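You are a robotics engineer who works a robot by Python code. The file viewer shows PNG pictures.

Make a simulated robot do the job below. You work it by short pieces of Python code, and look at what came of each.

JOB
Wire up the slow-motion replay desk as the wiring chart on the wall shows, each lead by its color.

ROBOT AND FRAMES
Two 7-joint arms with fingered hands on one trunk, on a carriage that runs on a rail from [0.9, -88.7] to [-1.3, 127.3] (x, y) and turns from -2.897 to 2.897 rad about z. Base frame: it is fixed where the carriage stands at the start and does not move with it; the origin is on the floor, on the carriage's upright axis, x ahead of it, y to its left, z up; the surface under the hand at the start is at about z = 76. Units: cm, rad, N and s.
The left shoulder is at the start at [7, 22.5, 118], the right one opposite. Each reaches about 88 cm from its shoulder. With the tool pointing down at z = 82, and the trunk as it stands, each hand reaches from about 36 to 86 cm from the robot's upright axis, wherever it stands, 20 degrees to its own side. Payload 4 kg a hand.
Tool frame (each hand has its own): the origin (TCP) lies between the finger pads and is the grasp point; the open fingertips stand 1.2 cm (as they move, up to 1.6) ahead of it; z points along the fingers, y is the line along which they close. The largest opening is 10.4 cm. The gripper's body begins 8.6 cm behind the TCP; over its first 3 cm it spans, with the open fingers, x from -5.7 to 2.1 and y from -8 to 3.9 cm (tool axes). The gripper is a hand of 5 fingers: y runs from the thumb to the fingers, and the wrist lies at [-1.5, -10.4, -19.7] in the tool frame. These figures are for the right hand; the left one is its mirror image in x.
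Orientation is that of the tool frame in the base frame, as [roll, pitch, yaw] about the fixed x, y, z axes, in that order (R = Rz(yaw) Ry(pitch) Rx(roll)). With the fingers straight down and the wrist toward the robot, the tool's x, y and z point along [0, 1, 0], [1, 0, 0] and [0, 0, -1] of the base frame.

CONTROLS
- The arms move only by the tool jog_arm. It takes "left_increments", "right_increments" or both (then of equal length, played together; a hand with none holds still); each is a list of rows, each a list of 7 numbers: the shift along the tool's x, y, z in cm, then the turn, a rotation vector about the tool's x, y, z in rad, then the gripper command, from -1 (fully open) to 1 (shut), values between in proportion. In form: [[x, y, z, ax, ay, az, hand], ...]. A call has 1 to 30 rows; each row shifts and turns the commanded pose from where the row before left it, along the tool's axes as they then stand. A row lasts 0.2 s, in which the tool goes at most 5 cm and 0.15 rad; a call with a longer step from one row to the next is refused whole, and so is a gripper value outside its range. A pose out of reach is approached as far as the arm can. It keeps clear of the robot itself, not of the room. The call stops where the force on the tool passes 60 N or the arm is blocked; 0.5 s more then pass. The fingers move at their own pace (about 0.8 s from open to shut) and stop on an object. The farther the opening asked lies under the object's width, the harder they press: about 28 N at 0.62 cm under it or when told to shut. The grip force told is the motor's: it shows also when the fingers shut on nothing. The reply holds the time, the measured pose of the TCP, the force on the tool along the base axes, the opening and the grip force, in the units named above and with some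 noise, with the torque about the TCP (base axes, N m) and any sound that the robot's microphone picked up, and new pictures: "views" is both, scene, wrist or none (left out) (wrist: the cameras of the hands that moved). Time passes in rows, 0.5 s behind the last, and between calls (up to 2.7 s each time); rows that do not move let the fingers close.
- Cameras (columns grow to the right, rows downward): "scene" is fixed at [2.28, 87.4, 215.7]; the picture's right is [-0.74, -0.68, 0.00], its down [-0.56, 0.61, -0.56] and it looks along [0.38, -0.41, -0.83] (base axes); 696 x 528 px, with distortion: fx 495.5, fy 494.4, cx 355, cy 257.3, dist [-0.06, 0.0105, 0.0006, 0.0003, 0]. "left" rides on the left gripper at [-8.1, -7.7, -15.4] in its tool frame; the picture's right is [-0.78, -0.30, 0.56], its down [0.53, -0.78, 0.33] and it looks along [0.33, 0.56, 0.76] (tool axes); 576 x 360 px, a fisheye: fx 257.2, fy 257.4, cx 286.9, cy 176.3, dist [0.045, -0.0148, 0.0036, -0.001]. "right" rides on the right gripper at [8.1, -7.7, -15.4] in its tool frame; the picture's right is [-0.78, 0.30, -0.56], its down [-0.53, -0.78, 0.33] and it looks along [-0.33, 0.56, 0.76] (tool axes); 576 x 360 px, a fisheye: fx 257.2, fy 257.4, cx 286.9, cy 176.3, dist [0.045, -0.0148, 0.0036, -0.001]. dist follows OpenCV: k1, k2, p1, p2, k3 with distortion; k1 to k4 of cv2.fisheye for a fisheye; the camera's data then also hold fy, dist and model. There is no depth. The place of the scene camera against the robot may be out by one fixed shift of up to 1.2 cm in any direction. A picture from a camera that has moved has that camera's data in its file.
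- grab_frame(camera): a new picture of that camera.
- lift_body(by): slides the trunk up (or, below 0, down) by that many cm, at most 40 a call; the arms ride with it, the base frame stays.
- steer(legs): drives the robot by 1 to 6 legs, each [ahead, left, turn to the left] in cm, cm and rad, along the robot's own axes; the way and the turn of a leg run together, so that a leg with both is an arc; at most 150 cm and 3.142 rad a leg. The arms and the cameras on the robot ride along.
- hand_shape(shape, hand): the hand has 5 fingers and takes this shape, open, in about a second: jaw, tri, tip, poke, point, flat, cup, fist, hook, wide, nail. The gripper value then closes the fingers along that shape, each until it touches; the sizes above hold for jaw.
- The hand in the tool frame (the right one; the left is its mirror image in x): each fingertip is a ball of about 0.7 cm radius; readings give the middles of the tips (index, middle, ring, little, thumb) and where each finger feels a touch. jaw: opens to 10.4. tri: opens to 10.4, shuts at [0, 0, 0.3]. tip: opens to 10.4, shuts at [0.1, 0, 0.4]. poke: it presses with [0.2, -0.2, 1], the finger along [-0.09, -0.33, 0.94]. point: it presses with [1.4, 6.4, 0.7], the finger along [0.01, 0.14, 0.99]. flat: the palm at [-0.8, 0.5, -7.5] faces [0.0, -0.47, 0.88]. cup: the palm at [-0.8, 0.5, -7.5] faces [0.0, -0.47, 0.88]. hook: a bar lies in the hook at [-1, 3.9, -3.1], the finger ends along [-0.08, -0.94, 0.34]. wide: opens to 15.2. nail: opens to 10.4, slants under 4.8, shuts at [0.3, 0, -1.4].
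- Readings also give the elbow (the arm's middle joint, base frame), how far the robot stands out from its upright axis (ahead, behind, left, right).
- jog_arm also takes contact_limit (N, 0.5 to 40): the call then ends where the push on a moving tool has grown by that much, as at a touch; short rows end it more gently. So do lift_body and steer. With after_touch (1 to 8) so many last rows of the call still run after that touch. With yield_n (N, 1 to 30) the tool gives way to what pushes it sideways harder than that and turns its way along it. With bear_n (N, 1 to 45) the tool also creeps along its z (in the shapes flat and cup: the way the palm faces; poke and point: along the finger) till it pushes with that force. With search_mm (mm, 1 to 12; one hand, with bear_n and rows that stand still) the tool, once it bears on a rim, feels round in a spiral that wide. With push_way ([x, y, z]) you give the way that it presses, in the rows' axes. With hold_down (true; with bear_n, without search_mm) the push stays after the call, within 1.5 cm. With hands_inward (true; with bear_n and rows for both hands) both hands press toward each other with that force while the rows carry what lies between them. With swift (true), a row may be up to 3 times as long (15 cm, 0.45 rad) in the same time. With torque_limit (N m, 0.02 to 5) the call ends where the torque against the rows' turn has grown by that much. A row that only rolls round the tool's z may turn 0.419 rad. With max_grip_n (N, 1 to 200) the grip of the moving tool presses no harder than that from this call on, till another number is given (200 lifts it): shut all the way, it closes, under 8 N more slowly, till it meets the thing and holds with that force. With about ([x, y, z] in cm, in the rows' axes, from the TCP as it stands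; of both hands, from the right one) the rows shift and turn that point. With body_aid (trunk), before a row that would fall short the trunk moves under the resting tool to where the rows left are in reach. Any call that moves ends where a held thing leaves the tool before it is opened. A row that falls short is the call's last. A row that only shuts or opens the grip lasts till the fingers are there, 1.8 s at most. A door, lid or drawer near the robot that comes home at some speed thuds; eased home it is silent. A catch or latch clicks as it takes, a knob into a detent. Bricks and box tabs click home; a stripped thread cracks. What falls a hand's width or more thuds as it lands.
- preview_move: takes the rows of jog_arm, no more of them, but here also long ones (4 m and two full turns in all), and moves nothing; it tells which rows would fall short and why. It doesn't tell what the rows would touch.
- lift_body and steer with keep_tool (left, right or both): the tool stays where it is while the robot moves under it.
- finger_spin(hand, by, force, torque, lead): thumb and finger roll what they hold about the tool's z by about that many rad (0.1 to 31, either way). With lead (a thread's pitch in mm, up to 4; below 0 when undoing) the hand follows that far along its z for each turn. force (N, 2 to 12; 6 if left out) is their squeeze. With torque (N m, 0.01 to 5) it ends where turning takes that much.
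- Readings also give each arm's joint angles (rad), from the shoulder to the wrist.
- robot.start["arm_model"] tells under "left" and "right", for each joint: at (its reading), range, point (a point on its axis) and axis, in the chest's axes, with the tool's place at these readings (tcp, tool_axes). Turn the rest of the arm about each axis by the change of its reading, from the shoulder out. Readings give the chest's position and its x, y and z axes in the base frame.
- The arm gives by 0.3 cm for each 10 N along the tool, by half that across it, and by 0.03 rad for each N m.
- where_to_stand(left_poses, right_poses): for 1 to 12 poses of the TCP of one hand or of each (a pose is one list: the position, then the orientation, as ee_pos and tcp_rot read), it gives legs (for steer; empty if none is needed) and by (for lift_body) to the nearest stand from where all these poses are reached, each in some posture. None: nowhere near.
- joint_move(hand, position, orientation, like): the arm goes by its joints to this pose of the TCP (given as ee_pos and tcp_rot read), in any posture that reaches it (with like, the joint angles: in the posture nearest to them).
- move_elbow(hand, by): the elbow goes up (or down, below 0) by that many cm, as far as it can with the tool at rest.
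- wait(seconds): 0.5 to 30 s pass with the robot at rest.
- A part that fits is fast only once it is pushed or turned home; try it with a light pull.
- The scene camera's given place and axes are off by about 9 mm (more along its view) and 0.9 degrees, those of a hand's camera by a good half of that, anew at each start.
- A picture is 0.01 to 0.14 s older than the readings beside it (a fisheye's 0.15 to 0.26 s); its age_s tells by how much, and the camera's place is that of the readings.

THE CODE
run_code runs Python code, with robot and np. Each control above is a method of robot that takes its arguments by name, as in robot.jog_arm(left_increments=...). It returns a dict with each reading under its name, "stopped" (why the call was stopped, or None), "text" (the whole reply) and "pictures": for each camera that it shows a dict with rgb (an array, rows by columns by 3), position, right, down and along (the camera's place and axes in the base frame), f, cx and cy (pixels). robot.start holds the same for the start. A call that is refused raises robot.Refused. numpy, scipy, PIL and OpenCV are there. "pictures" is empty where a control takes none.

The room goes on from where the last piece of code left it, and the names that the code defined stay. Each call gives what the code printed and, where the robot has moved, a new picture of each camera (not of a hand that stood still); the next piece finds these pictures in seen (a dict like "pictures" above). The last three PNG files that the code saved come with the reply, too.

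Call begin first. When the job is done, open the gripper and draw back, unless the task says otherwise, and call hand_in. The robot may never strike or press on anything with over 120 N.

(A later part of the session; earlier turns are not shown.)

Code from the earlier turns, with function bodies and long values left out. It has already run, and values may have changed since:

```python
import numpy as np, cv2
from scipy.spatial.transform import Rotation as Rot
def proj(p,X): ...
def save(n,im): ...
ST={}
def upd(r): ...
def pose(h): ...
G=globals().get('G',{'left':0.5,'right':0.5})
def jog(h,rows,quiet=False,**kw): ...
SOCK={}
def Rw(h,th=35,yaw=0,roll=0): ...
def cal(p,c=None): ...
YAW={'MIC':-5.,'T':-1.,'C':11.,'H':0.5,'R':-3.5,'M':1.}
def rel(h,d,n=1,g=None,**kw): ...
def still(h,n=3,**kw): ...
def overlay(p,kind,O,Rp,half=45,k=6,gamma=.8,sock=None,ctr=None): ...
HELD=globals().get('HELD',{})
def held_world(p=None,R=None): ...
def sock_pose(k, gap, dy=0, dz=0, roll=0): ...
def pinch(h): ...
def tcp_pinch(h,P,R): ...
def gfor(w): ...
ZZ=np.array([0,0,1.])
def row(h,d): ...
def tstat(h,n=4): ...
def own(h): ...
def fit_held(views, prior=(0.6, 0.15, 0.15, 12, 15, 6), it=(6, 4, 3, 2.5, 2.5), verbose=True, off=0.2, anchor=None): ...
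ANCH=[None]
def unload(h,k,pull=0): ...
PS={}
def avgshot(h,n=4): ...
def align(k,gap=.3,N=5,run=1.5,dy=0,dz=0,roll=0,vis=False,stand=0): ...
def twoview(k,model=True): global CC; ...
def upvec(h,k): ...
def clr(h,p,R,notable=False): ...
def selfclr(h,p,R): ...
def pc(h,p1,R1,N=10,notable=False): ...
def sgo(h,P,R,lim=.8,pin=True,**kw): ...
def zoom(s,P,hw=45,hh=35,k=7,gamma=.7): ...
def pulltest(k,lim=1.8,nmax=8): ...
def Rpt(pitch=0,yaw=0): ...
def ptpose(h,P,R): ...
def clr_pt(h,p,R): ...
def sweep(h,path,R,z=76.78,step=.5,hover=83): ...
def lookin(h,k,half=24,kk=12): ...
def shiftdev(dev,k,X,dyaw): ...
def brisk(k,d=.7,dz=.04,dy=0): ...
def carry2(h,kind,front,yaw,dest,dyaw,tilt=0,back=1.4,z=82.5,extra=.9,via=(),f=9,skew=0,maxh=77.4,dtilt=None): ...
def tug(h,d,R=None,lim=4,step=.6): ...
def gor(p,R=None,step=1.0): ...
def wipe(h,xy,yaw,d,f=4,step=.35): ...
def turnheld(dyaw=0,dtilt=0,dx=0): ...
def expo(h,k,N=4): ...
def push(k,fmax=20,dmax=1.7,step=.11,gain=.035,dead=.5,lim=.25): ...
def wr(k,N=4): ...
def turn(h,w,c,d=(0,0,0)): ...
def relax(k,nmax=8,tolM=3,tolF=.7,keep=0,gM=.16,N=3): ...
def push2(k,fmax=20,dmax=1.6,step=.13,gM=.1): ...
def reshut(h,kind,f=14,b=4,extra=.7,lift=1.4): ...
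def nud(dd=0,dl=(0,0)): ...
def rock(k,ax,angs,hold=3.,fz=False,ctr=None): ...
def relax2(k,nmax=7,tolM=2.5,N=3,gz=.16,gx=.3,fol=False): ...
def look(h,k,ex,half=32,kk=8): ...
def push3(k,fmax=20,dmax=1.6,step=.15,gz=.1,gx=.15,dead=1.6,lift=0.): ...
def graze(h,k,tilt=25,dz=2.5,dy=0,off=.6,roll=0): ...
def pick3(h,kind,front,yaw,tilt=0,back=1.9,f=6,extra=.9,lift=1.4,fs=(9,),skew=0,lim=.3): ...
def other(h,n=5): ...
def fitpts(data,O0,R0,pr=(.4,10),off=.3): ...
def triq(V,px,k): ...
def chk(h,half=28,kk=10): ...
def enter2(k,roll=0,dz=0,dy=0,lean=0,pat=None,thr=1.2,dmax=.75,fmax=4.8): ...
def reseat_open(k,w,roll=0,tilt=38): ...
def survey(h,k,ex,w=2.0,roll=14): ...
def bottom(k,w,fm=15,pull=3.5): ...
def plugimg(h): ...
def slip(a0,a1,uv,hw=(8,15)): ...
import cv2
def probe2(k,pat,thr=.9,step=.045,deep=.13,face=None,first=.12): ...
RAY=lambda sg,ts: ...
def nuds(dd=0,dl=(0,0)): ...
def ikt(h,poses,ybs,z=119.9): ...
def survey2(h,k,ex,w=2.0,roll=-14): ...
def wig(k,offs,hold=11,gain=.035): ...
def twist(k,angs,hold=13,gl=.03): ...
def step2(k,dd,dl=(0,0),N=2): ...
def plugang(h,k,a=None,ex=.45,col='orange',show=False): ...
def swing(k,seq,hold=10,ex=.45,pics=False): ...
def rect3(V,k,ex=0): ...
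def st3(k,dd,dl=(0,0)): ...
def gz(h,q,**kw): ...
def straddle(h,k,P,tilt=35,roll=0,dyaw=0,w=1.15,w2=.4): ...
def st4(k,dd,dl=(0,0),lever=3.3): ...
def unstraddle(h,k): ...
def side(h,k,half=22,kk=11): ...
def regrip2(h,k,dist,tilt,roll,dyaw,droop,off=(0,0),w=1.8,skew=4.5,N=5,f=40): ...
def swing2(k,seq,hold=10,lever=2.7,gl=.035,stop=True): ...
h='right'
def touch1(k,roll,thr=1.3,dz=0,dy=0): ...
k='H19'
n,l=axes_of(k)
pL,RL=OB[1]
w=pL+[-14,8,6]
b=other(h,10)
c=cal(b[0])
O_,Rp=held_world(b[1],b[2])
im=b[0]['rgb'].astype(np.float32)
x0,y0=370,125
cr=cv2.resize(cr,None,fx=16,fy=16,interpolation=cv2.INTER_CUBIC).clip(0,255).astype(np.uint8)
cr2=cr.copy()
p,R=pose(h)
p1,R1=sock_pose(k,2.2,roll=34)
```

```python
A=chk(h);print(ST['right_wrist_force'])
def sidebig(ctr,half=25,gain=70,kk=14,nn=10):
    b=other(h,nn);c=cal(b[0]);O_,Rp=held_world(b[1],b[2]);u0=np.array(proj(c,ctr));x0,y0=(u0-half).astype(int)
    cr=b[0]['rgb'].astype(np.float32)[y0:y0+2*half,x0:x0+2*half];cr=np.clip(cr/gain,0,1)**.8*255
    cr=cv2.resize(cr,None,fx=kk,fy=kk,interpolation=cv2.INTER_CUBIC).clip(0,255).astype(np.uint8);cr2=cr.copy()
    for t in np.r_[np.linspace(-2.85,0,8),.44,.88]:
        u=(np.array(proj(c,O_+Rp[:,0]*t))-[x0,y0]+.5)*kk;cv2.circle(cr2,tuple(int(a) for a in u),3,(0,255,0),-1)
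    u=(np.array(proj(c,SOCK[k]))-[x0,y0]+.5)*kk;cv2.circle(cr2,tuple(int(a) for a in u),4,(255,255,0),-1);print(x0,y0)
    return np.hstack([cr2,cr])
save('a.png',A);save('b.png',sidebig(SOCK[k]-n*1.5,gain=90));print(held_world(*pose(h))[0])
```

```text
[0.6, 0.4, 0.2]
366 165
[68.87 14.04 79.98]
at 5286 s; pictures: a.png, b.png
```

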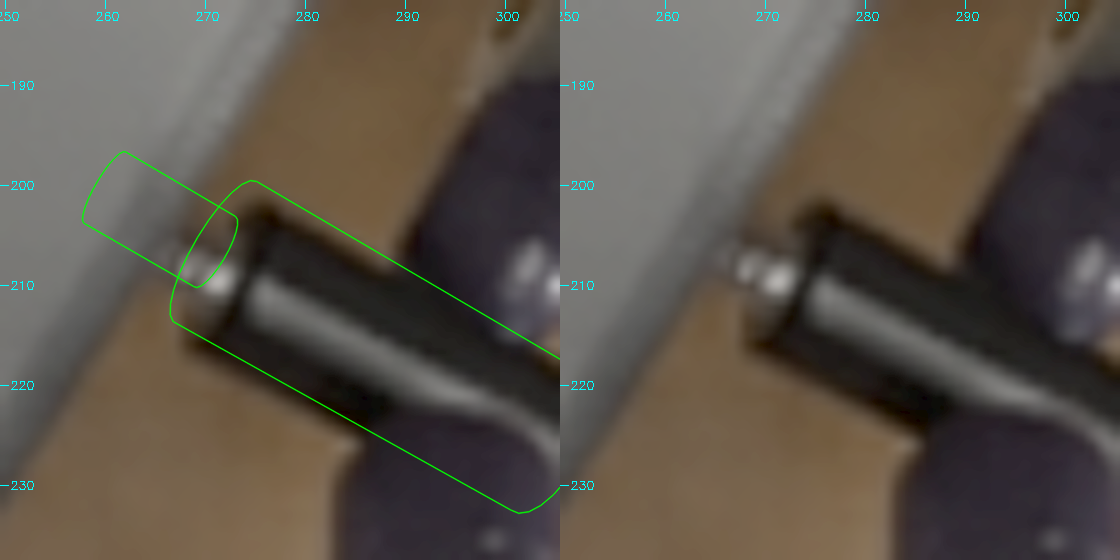

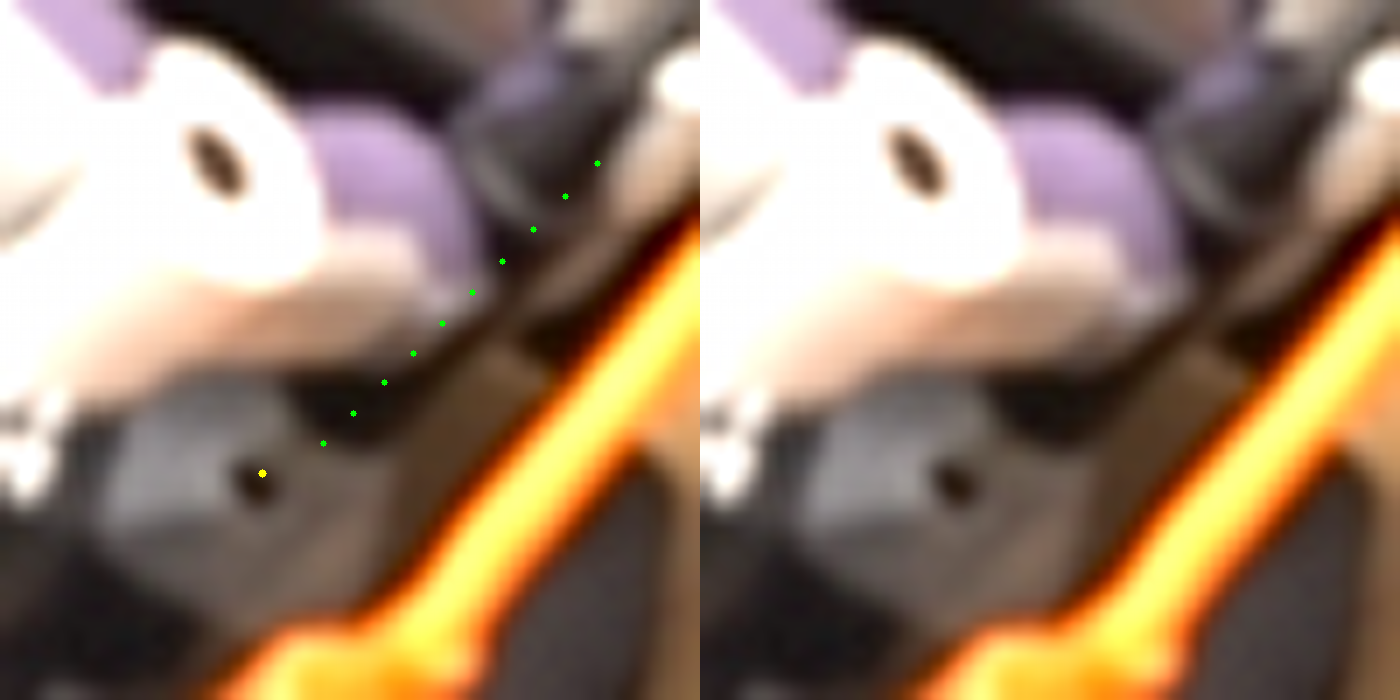

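```python
p,R=pose(h)
HELD['O']=HELD['O']+R.T@np.array([-.05,.17,.15]);HELD['R']=R.T@Rot.from_rotvec(np.radians(3)*ZZ).as_matrix()@R@HELD['R']
rel(h,-n*1.2,n=2,quiet=True)
V=[own(h)];ANCH[0]=HELD['O']-HELD['R'][:,0]*((HELD['O']-pinch(h))@HELD['R'][:,0]);E=fit_held(V,prior=(.3,.15,.02,6,.5,.5))
save('a.png',chk(h));save('b.png',sidebig(SOCK[k]-n*2.2,gain=90));tstat(h,3);print(held_world(*pose(h)))
```

```text
fit d [-0.1  -0.04 -0.   -1.62  0.   -0.  ] n [(21, 32)] rms 0.60 O [ 1.91 -0.19 -0.99] tilt 6.1 yaw -0.0 anch [ 1.68 -0.04 -0.  ] off []
369 162
touch [ 0.18  0.39 -1.07  0.22 -0.68 -1.32] w,gf [ 0.53 12.07] tips [ 0.41  0.86 -1.27  0.09 -1.21 -1.5 ] others []
(array([67.55, 14.1 , 80.06]), array([[ 1.  , -0.03,  0.03],
       [ 0.04,  0.83, -0.56],
       [-0.01,  0.56,  0.83]]))
at 5288 s; pictures: scene, right, a.png, b.png
```

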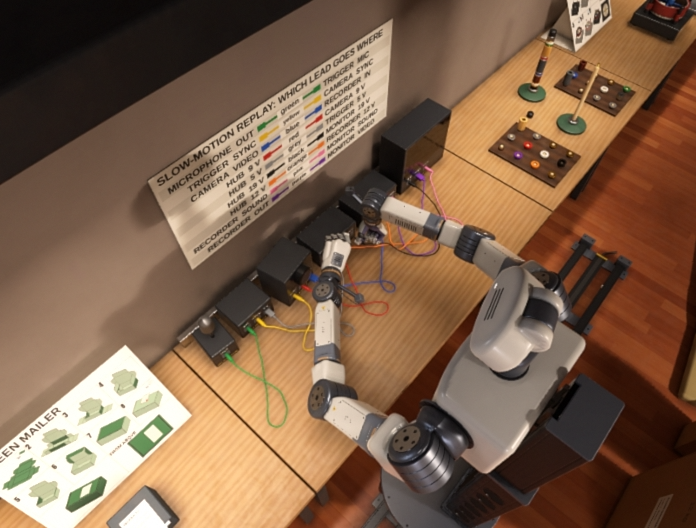

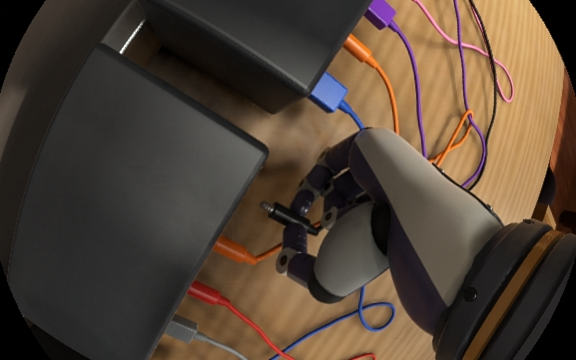

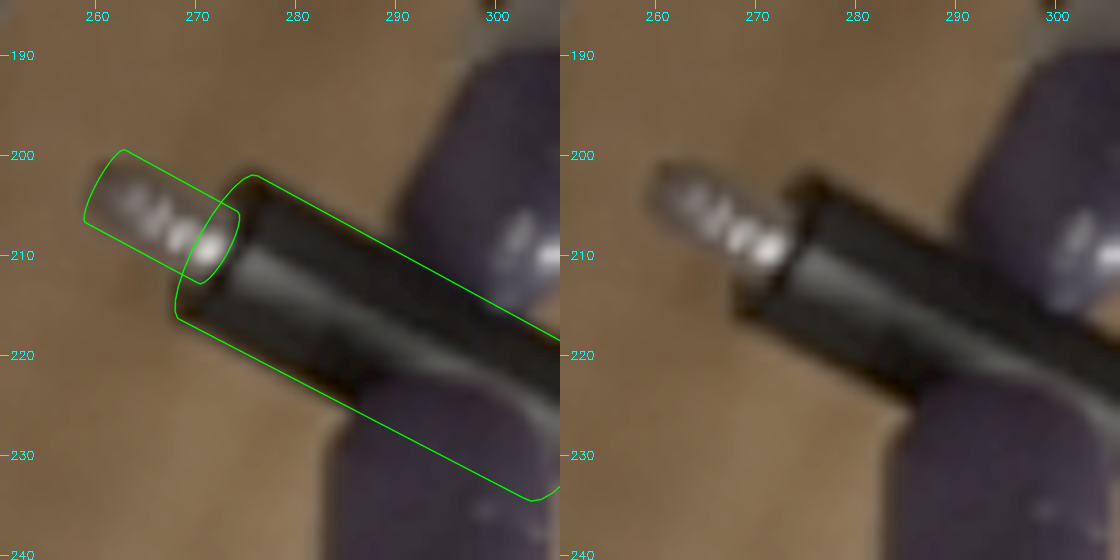

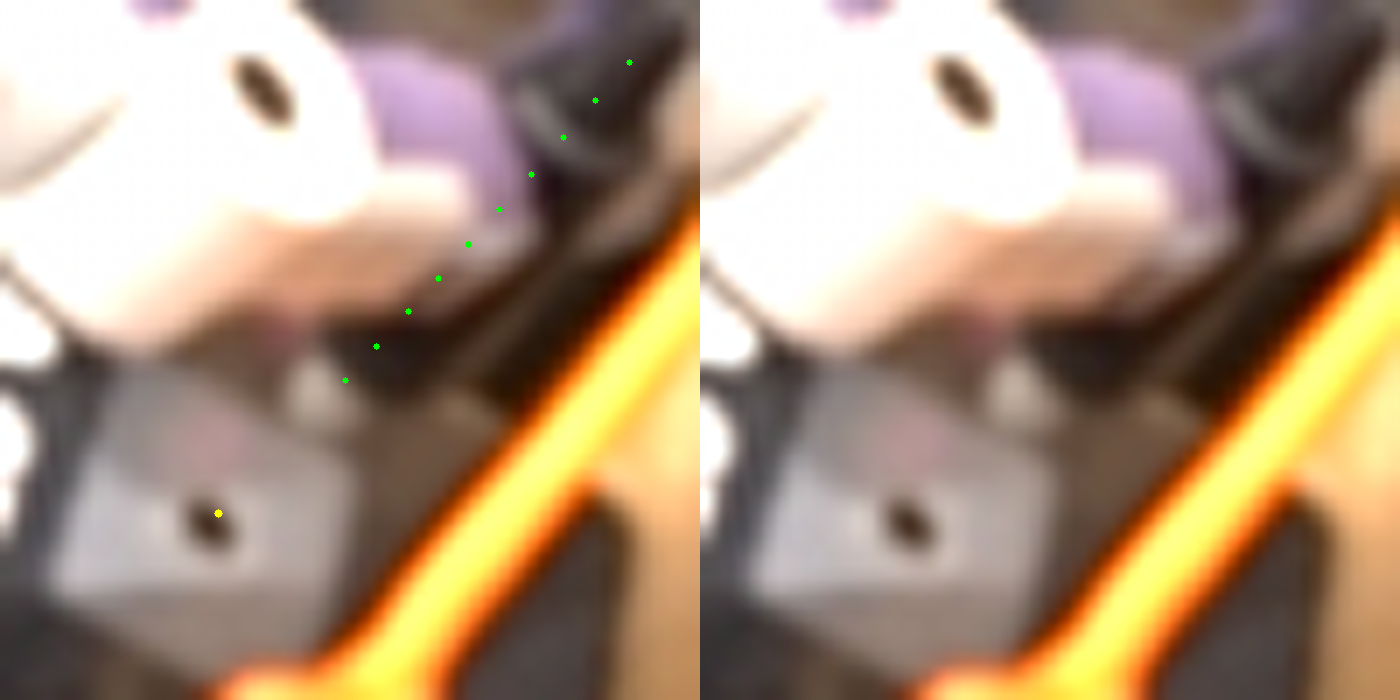

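```python
touch1(k,34);save('a.png',chk(h));save('b.png',sidebig(SOCK[k]-n*1.2,gain=90))
```

```text
align err [-0.08 -0.19  0.08] sd [0.07 0.07 0.04]
touch at -0.08 [-1.6 -0.6 -0.1] F0 [-0.29  0.05 -0.14]
d 0.07 dc -0.01 [-0.01  0.  ] F [-1.4 -0.8 -0.5] M [-0.01, 0.0, -0.06] w 0.51
d 0.13 dc 0.10 [-0.03 -0.  ] F [-0.6 -0.8 -0.7] M [0.02, -0.01, -0.06] w 0.51
d 0.19 dc 0.10 [-0.05 -0.02] F [-1.7 -1.1 -0.6] M [0.03, 0.02, -0.06] w 0.51
d 0.25 dc 0.10 [-0.09 -0.03] F [-2.7 -1.4 -0.4] M [-0.02, -0.01, -0.04] w 0.5
d 0.31 dc 0.15 [-0.13 -0.03] F [-2.9 -0.6 -0.4] M [0.04, -0.04, -0.07] w 0.5
d 0.37 dc 0.19 [-0.14 -0.03] F [-3.3 -0.6 -0.2] M [-0.04, 0.0, -0.03] w 0.5
touch [ 0.18  0.41 -1.08  0.14 -0.68 -1.21] w,gf [ 0.5 12. ] tips [ 0.41  0.86 -1.27  0.13 -1.16 -1.47] others []
[(1.22, 'plug', 2), (1.27, 'H', 3)]
364 167
at 5305 s; pictures: scene, right, a.png, b.png
```

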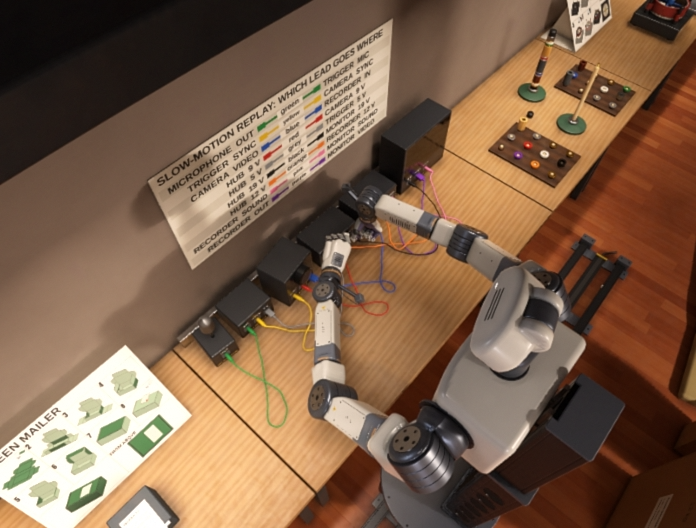

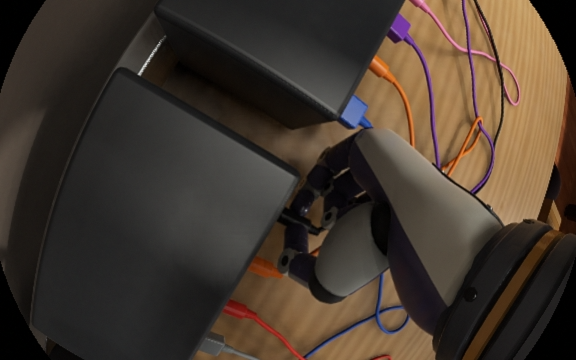

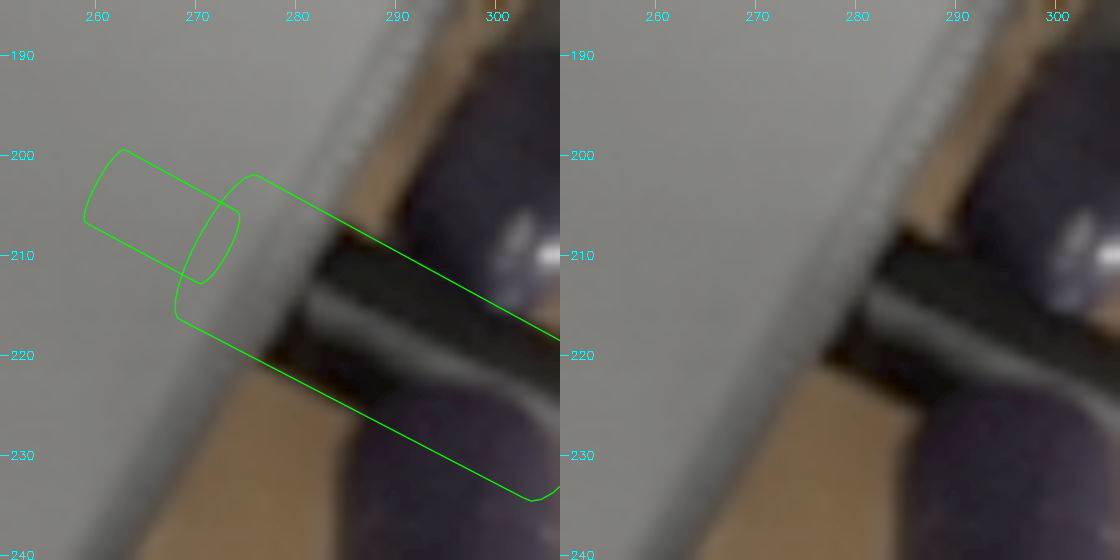

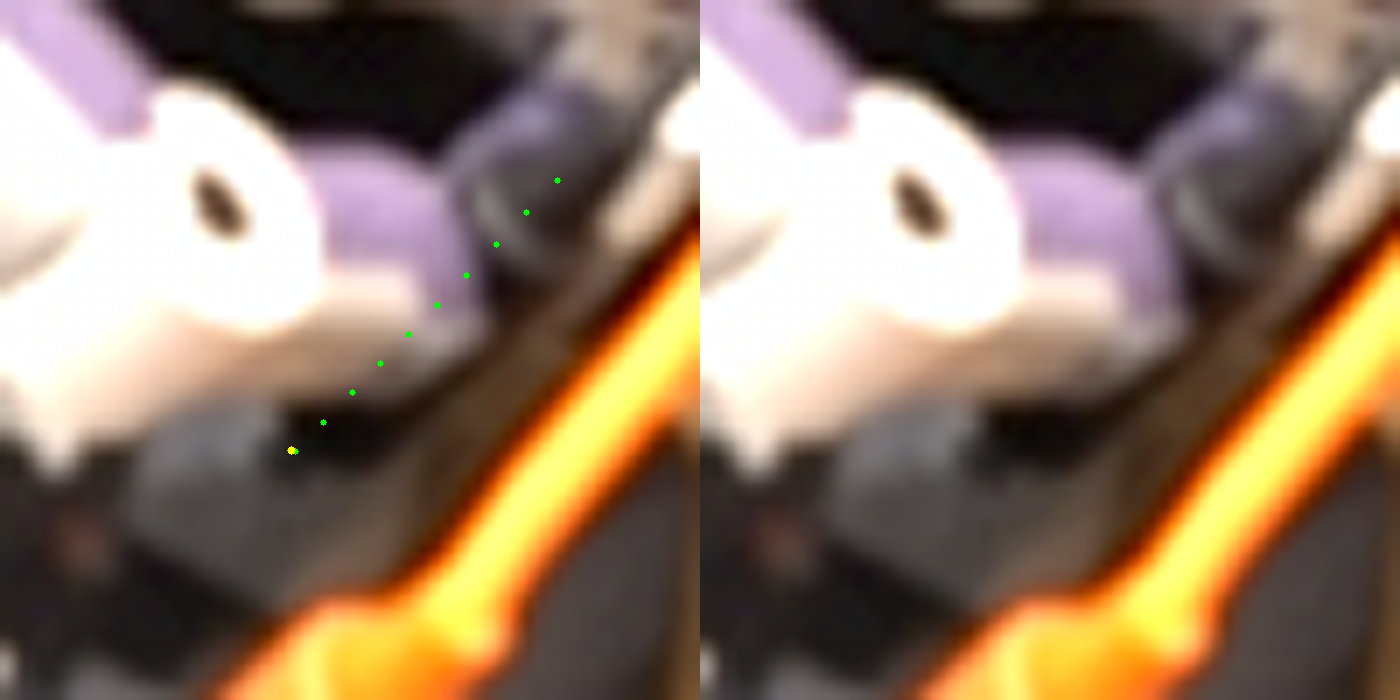

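```python
cur=swing2(k,[(-1,.7),(-2,1.4),(-3,2),(-4,2.7),(-4,2.7)],hold=3.5,lever=2.5);tstat(h,2)
a=avgshot(h,4);save('a.png',np.vstack([plugang(h,k,a,ex=.6)[0],plugang(h,k,avgshot('left',8),ex=.6)[0]]))
```

```text
[-1.   0.7] d 0.38 dc 0.21 [-0.14 -0.03] F [-3.8 -0.7 -0.6] Ms [-0. -1.  2.] w 0.5
[-2.   1.4] d 0.37 dc 0.24 [-0.15 -0.04] F [-2.9 -0.5  0.1] Ms [-0.  2. -0.] w 0.5
[-3.  2.] d 0.39 dc 0.22 [-0.15 -0.04] F [-3.7 -0.7 -0. ] Ms [ 2. -1. -1.] w 0.52
[-4.   2.7] d 0.38 dc 0.18 [-0.16 -0.04] F [-4.4 -0.1  0.4] Ms [-0.  2. -1.] w 0.52
[-4.   2.7] d 0.35 dc 0.16 [-0.16 -0.04] F [-4.3  0.1  0.3] Ms [-2.  1. -1.] w 0.52
touch [ 0.27  0.36 -1.12  0.1  -0.72 -1.23] w,gf [ 0.52 12.35] tips [ 0.38  0.92 -1.35  0.25 -1.23 -1.43] others []
at 5313 s; pictures: scene, right, a.png
```

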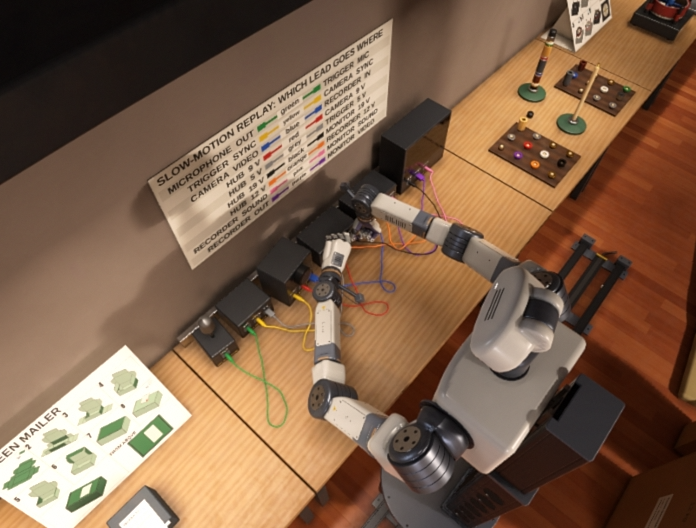

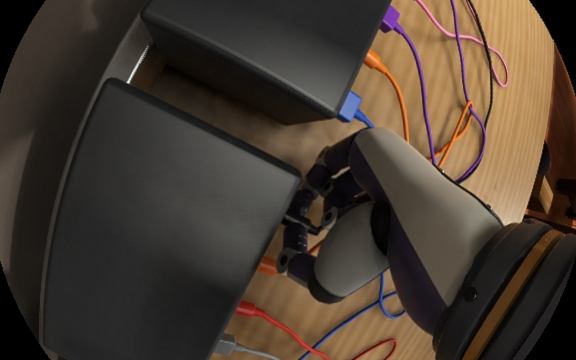

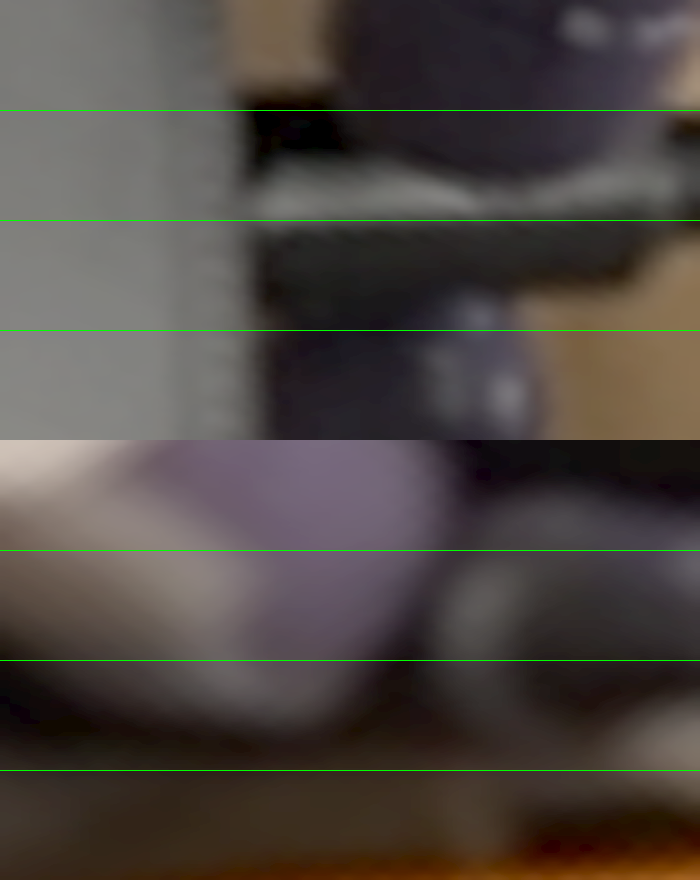

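```python
cur=swing2(k,[(1,-.6),(2,-1.2),(3,-1.8),(4,-2.2),(4,-2.2)],hold=4.5,lever=2.5);tstat(h,2)
a=avgshot(h,4);W1=plugang(h,k,a,ex=.6);W2=plugang(h,k,avgshot('left',8),ex=.6);print(W1[1:],W2[1:]);save('a.png',np.vstack([W1[0],W2[0]]))
```

```text
[ 1.  -0.6] d 0.36 dc 0.22 [-0.16 -0.04] F [-3.1 -0.3 -0. ] Ms [ 0. -2. -0.] w 0.52
[ 2.  -1.2] d 0.41 dc 0.22 [-0.16 -0.04] F [-4.2 -0.5  0.3] Ms [ 0.  1. -1.] w 0.52
[ 3.  -1.8] d 0.42 dc 0.20 [-0.16 -0.04] F [-4.9 -0.8 -0.4] Ms [ 0. -1. -1.] w 0.54
[ 4.  -2.2] d 0.41 dc 0.24 [-0.17 -0.04] F [-3.7 -0.2  0.8] Ms [1. 1. 0.] w 0.51
[ 4.  -2.2] d 0.43 dc 0.29 [-0.17 -0.02] F [-3.2 -0.2  0.5] Ms [ 1. -1.  1.] w 0.5
touch [ 0.12  0.38 -1.1   0.14 -0.69 -1.21] w,gf [ 0.5 12. ] tips [ 0.42  0.95 -1.3   0.18 -1.08 -1.5 ] others []
(np.float64(0.9910632644764459), np.float64(0.1333926752310261), np.float64(0.13339267523102608), np.float64(-0.9910632644764459)) (np.float64(-0.3718436585137485), np.float64(0.928295369816693), np.float64(-0.9282953698166929), np.float64(-0.3718436585137485))
at 5322 s; pictures: scene, right, a.png
```

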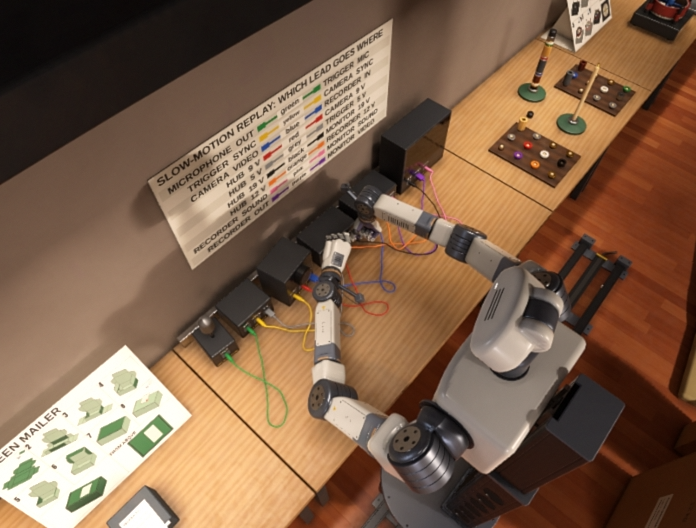

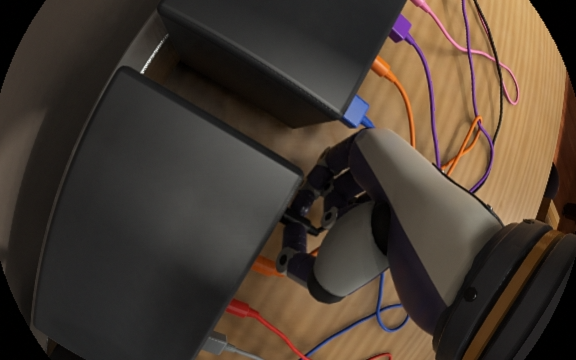

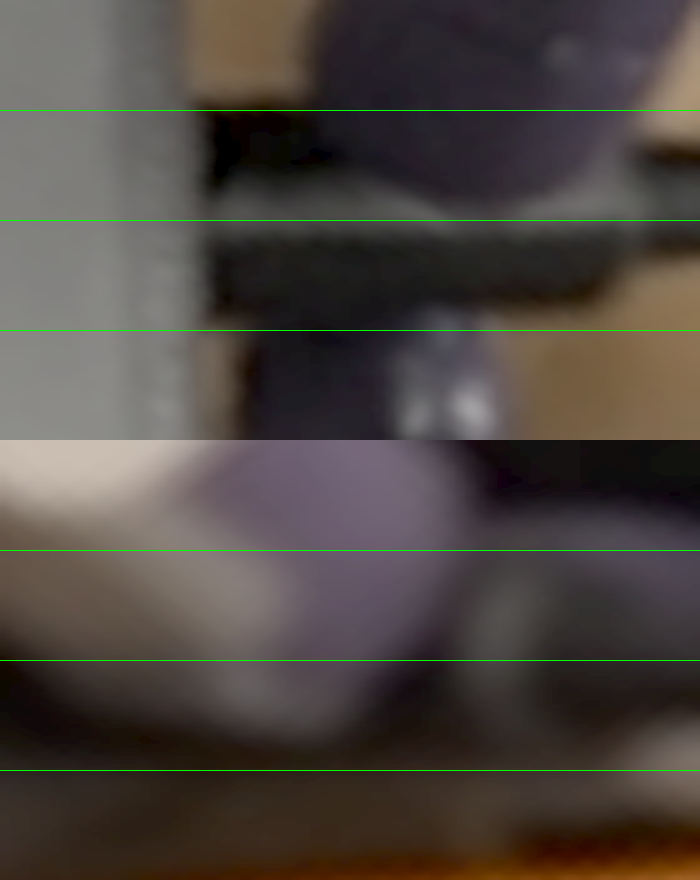

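```python
cur=swing2(k,[(1,0),(1,0),(2,0),(1,1.3),(0,0),(1,-1.3),(1,-2.2),(1,0),(1,0)],hold=5.5,lever=2.4);tstat(h,2)
a=avgshot(h,4);W1=plugang(h,k,a,ex=.5);W2=plugang(h,k,avgshot('left',8),ex=.5);save('a.png',np.vstack([W1[0],W2[0]]));save('b.png',chk(h));print(clr(h,*pose(h)))
```

```text
[1. 0.] d 0.51 dc 0.25 [-0.17 -0.02] F [-5.8 -0.4  0.6] Ms [1. 3. 3.] w 0.5
[1. 0.] d 0.50 dc 0.26 [-0.17 -0.02] F [-5.4  0.   0.3] Ms [-1.  0. -2.] w 0.5
[2. 0.] d 0.51 dc 0.31 [-0.17 -0.02] F [-4.3 -0.3  0.6] Ms [2. 1. 1.] w 0.5
[1.  1.3] d 0.55 dc 0.32 [-0.17 -0.02] F [-5.1 -0.   0.2] Ms [-1.  1. -0.] w 0.53
[0. 0.] d 0.57 dc 0.32 [-0.17 -0.02] F [-5.5 -0.6  0.1] Ms [ 1.  4. -1.] w 0.53
[ 1.  -1.3] d 0.57 dc 0.36 [-0.17 -0.02] F [-4.5 -0.5  0.1] Ms [-3. -0.  2.] w 0.53
[ 1.  -2.2] d 0.60 dc 0.35 [-0.17 -0.02] F [-5.6 -0.5  0.3] Ms [-1.  2.  1.] w 0.53
[1. 0.] d 0.60 dc 0.42 [-0.18 -0.02] F [-3.9 -0.4  0.4] Ms [1. 4. 1.] w 0.53
[1. 0.] d 0.65 dc 0.43 [-0.18 -0.02] F [-4.8 -0.5  0.4] Ms [-2.  2.  3.] w 0.53
touch [ 0.22  0.41 -1.07  0.08 -0.7  -1.21] w,gf [ 0.53 12.  ] tips [ 0.42  0.95 -1.3   0.23 -1.17 -1.6 ] others []
[(0.94, 'H', 3), (1.14, 'R', 7)]
at 5336 s; pictures: scene, a.png, b.png
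```

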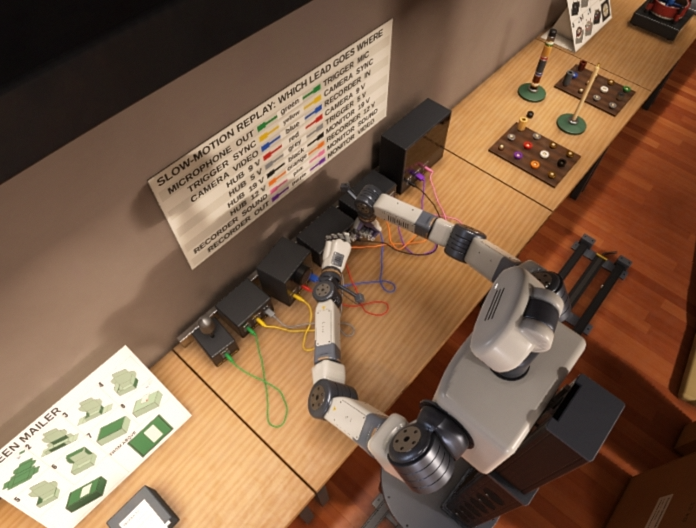

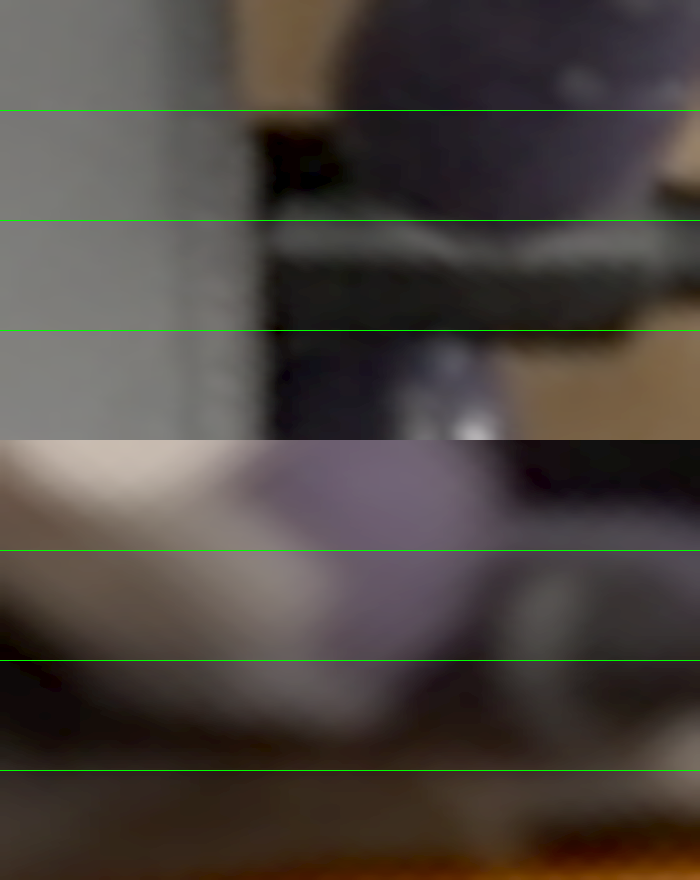

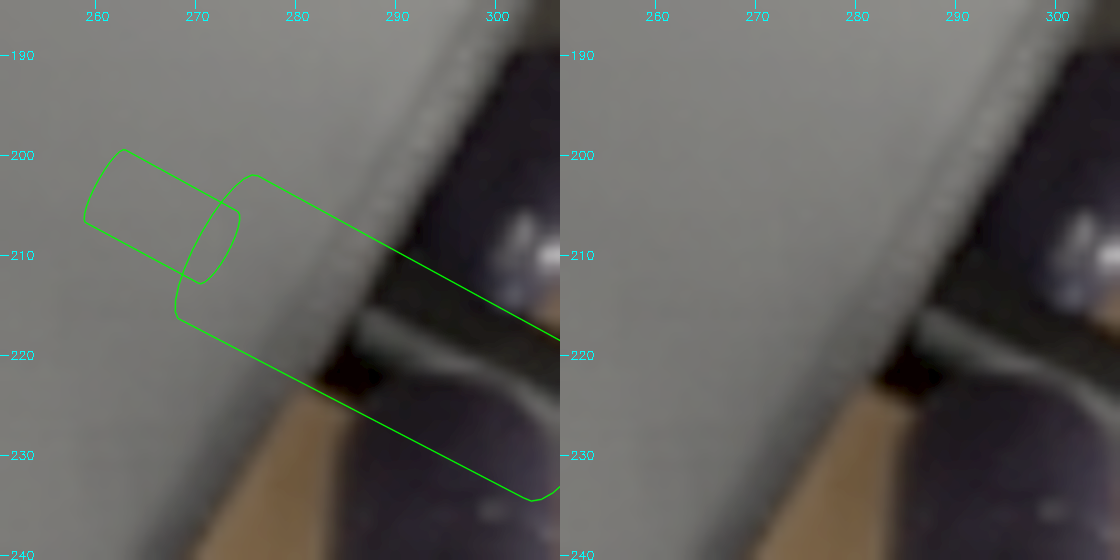

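```python
cur=swing2(k,[(0,0),(1,0),(0,1.2),(-1,0),(0,-1.2),(0,0),(0,0)],hold=6,lever=2.3);tstat(h,2)
for i in range(8):
    nud(-.07)
    if PS['F'][0]>1.6: break
tstat(h,2)
a=avgshot(h,6);W1=plugang(h,k,a,ex=.5);W2=plugang(h,k,avgshot('left',8),ex=.5);save('a.png',np.vstack([W1[0],W2[0]]))
```

```text
[0. 0.] d 0.70 dc 0.42 [-0.18 -0.02] F [-6.1 -0.1 -0.2] Ms [1. 0. 1.] w 0.53
[1. 0.] d 0.69 dc 0.48 [-0.18 -0.02] F [-4.6 -0.8  0.2] Ms [-1.  0.  1.] w 0.53
[0.  1.2] d 0.74 dc 0.47 [-0.19 -0.02] F [-6.  -0.8  0.5] Ms [2. 0. 2.] w 0.53
[-1.  0.] d 0.74 dc 0.49 [-0.2  -0.02] F [-5.6 -0.6 -0.2] Ms [-1.  1. -0.] w 0.53
[ 0.  -1.2] d 0.75 dc 0.44 [-0.2  -0.02] F [-6.9 -0.5  0.2] Ms [2. 2. 3.] w 0.53
[0. 0.] d 0.72 dc 0.50 [-0.2  -0.02] F [-5.  -0.6 -0.3] Ms [-0. -3.  1.] w 0.53
[0. 0.] d 0.76 dc 0.45 [-0.21 -0.02] F [-6.8 -0.1  1.1] Ms [-0.  2.  1.] w 0.52
touch [ 0.24  0.36 -1.14  0.18 -0.72 -1.21] w,gf [ 0.52 12.2 ] tips [ 0.42  0.95 -1.3   0.08 -1.2  -1.52] others []
d 0.69 dc 0.36 [-0.21 -0.02] F [-6.  -0.1  0.1] M [0.02, -0.08, -0.02] w 0.52
d 0.62 dc 0.31 [-0.21 -0.02] F [-5.5 -0.4  0.7] M [0.04, -0.09, -0.03] w 0.52
d 0.55 dc 0.36 [-0.21 -0.02] F [-3.5 -0.7  0.2] M [-0.02, -0.03, 0.02] w 0.52
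d 0.48 dc 0.42 [-0.21 -0.02] F [-1.   0.5  1.3] M [0.03, -0.03, 0.03] w 0.52
d 0.41 dc 0.41 [-0.21 -0.02] F [-0.1  1.   1.5] M [-0.01, -0.04, 0.01] w 0.52
d 0.34 dc 0.45 [-0.21 -0.02] F [2.  1.5 1.4] M [0.02, -0.05, 0.05] w 0.52
touch [ 0.17  0.39 -0.98  0.42 -0.69 -1.21] w,gf [ 0.52 12.1 ] tips [ 0.38  0.74 -1.21  0.3  -1.18 -1.45] others []
at 5353 s; pictures: scene, a.png
```

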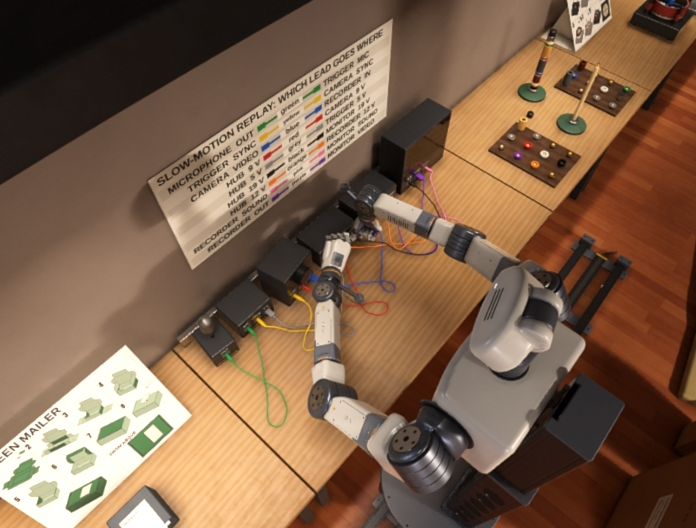

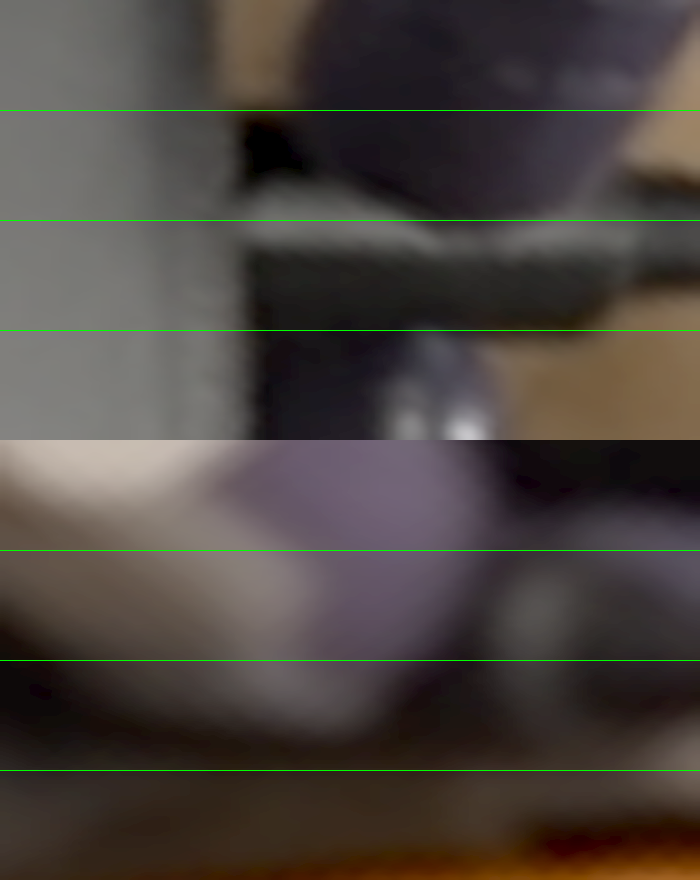

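```python
for i in range(7):
    nud(.07,(.005,.005))
    if -PS['F'][0]>6.5: break
cur=swing2(k,[(0,0),(0,0),(.8,0),(0,.8),(-.8,0),(0,-.8),(0,0)],hold=9,lever=2.2);tstat(h,2)
a=avgshot(h,6);W1=plugang(h,k,a,ex=.5);W2=plugang(h,k,avgshot('left',8),ex=.5);save('a.png',np.vstack([W1[0],W2[0]]));print(clr(h,*pose(h)))
```

```text
d 0.41 dc 0.48 [-0.2  -0.01] F [1.2 0.7 1. ] M [-0.05, -0.03, 0.05] w 0.52
d 0.48 dc 0.41 [-0.2  -0.01] F [-1.3 -0.5  0.1] M [0.01, -0.04, -0.03] w 0.52
d 0.55 dc 0.46 [-0.19 -0.  ] F [-1.7 -0.7 -0. ] M [0.01, -0.02, 0.01] w 0.52
d 0.62 dc 0.41 [-0.19  0.  ] F [-3.8 -0.3  0.1] M [-0.02, -0.01, -0.04] w 0.5
d 0.69 dc 0.43 [-0.18  0.01] F [-4.6 -0.4  0. ] M [0.03, -0.08, -0.05] w 0.52
d 0.76 dc 0.45 [-0.18  0.01] F [-5.5 -0.6  0.2] M [-0.01, -0.05, -0.05] w 0.52
d 0.83 dc 0.48 [-0.17  0.02] F [-6.3 -0.3  0. ] M [-0.01, -0.08, -0.03] w 0.51
[0. 0.] d 0.93 dc 0.59 [-0.17  0.02] F [-7.3 -0.7  0. ] Ms [-0. -0.  1.] w 0.51
[0. 0.] d 0.99 dc 0.59 [-0.18  0.02] F [-8.7 -0.2 -0.3] Ms [0. 2. 2.] w 0.51
[0.8 0. ] d 0.99 dc 0.60 [-0.18  0.02] F [-8.6  0.1 -0.2] Ms [-0.  4.  0.] w 0.51
[0.  0.8] d 1.01 dc 0.65 [-0.18  0.02] F [-7.8 -0.4 -0.1] Ms [-1. -1.  4.] w 0.51
[-0.8  0. ] d 1.05 dc 0.62 [-0.18  0.02] F [-9.5  0.1 -0. ] Ms [-2.  4.  5.] w 0.51
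[ 0.  -0.8] d 1.03 dc 0.66 [-0.18  0.02] F [-8.2  0.1  0.2] Ms [2. 1. 1.] w 0.51
[0. 0.] d 1.06 dc 0.69 [-0.18  0.02] F [-8.  -0.1  0.5] Ms [-1.  2. -0.] w 0.51
touch [ 0.21  0.36 -1.02  0.19 -0.72 -1.14] w,gf [ 0.51 12.  ] tips [ 0.38  0.9  -1.28  0.25 -1.19 -1.5 ] others []
[(0.56, 'H', 3), (0.73, 'R', 7)]
at 5372 s; pictures: scene, right, a.png
```

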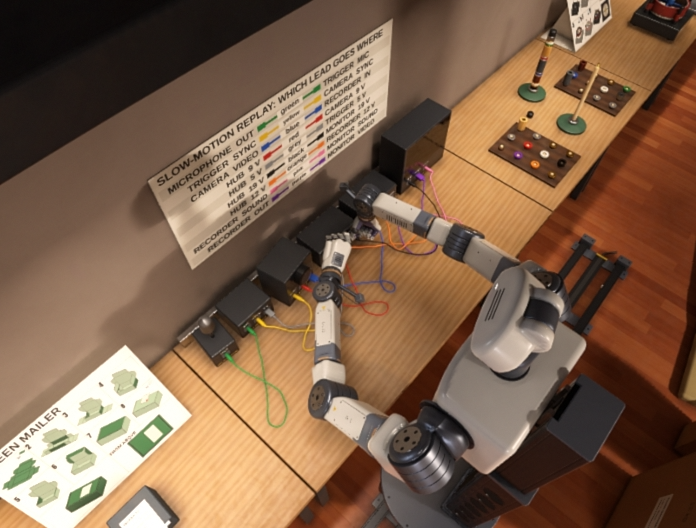

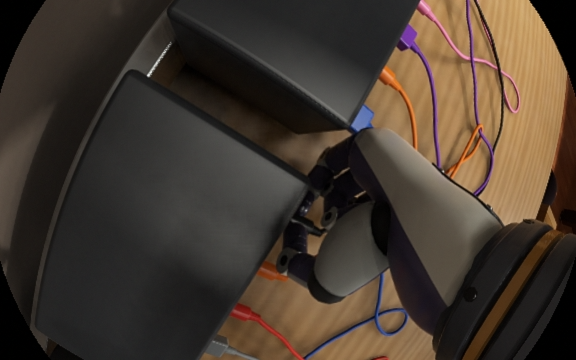

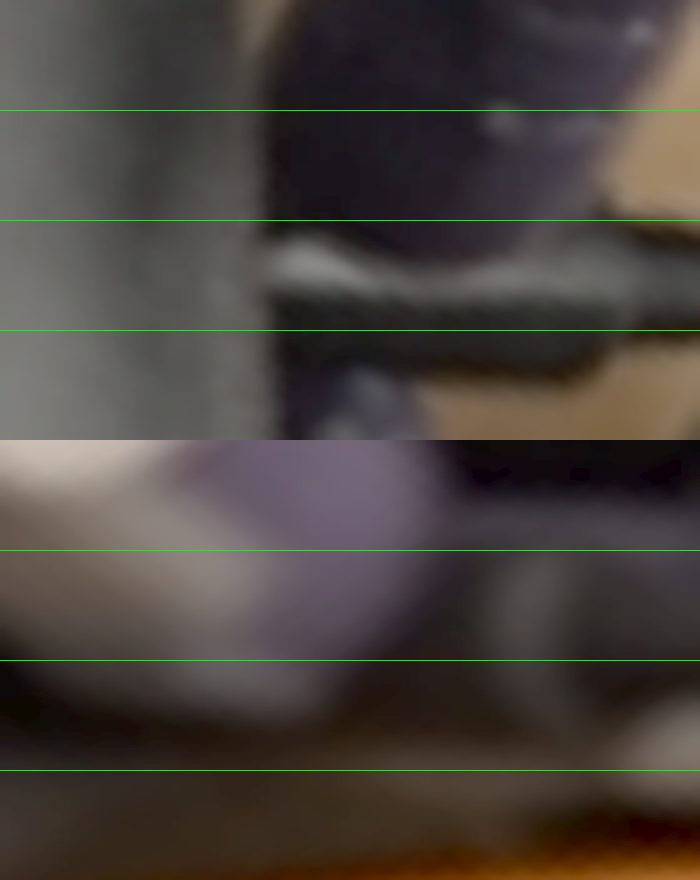

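```python
unload(h,k);U=upvec(h,k);G[h]=gfor(1.7);still(h,n=4,quiet=True);jog(h,[row(h,-n*.3+U*.5)]*4,quiet=True,contact_limit=5);HELD['on']=False
V=[]
for R,P in((Rw(h,38,YAW['H'],25),SOCK[k]-n*3.8+[0,-1.0,2.3]),):
    print(pc(h,tcp_pinch(h,P,R),R));sgo(h,P,R,step=1.5,astep=.08,lim=.4);upd(robot.wait(seconds=.5));V.append(avgshot(h,6))
V.append(avgshot('left',10));save('a.png',rect3(V,k,.45)[:440])
```

```text
force [-0.65 -0.51 -0.4 ]
((1.68, 'plug', 7), 5.4)
visible dir y 1.00 z 0.05
visible dir y -0.37 z 0.93
at 5380 s; pictures: scene, right, a.png
```

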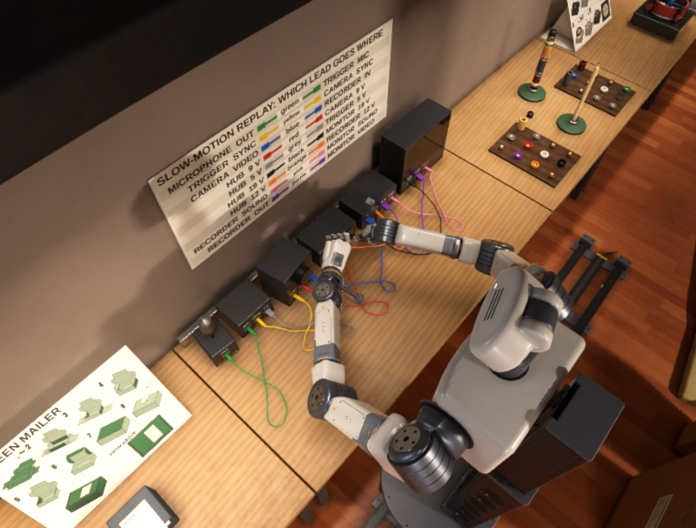

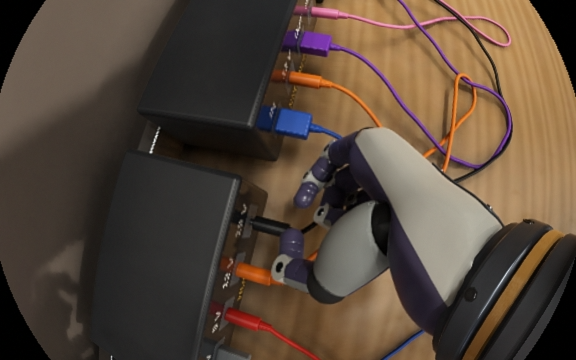

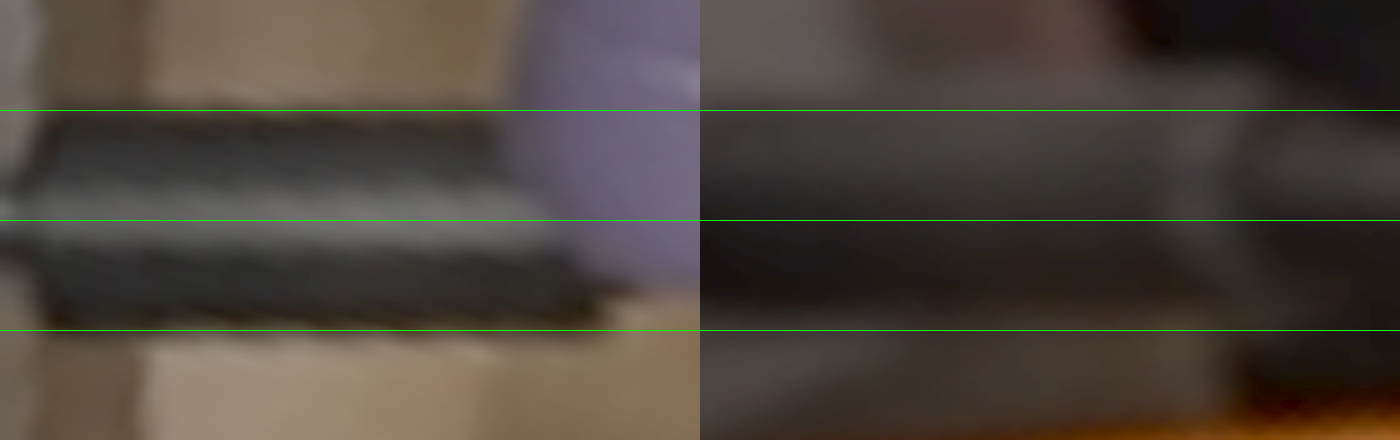

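```python
regrip2(h,k,2.65,30,33,0,0,off=(0,-.05));print(PS['F'],ST['right_moment']);tstat(h,3)
a=avgshot(h,5);W1=plugang(h,k,a,ex=.45);W2=plugang(h,k,avgshot('left',8),ex=.45);print(W1[1:]);save('a.png',np.hstack([W1[0],W2[0]]));print(clr(h,*pose(h)))
```

```text
target [67.71 13.83 79.95] [(0.79, 'plug', 2), (1.49, 'H', 2)]
right p=[68.16 14.73 78.82] F=[-0.37  0.01  0.25] w=0.53 gf=28.1 | right_touch: [[0.33, 0.46, -1.36], -, -, -, [0.41, -0.68, -1.49]]
[-0.86  0.53  0.37] [0.04, 0.01, -0.02]
touch [ 0.41  0.49 -1.43  0.38 -0.66 -1.42] w,gf [ 0.53 28.07] tips [ 0.36  0.87 -1.48  0.29 -1.02 -1.61] others []
(np.float64(0.9911318528582955), np.float64(0.1328820915311084), np.float64(0.13288209153110841), np.float64(-0.9911318528582956))
[(0.76, 'plug', 2), (1.5, 'H', 2)]
at 5390 s; pictures: scene, right, a.png
```

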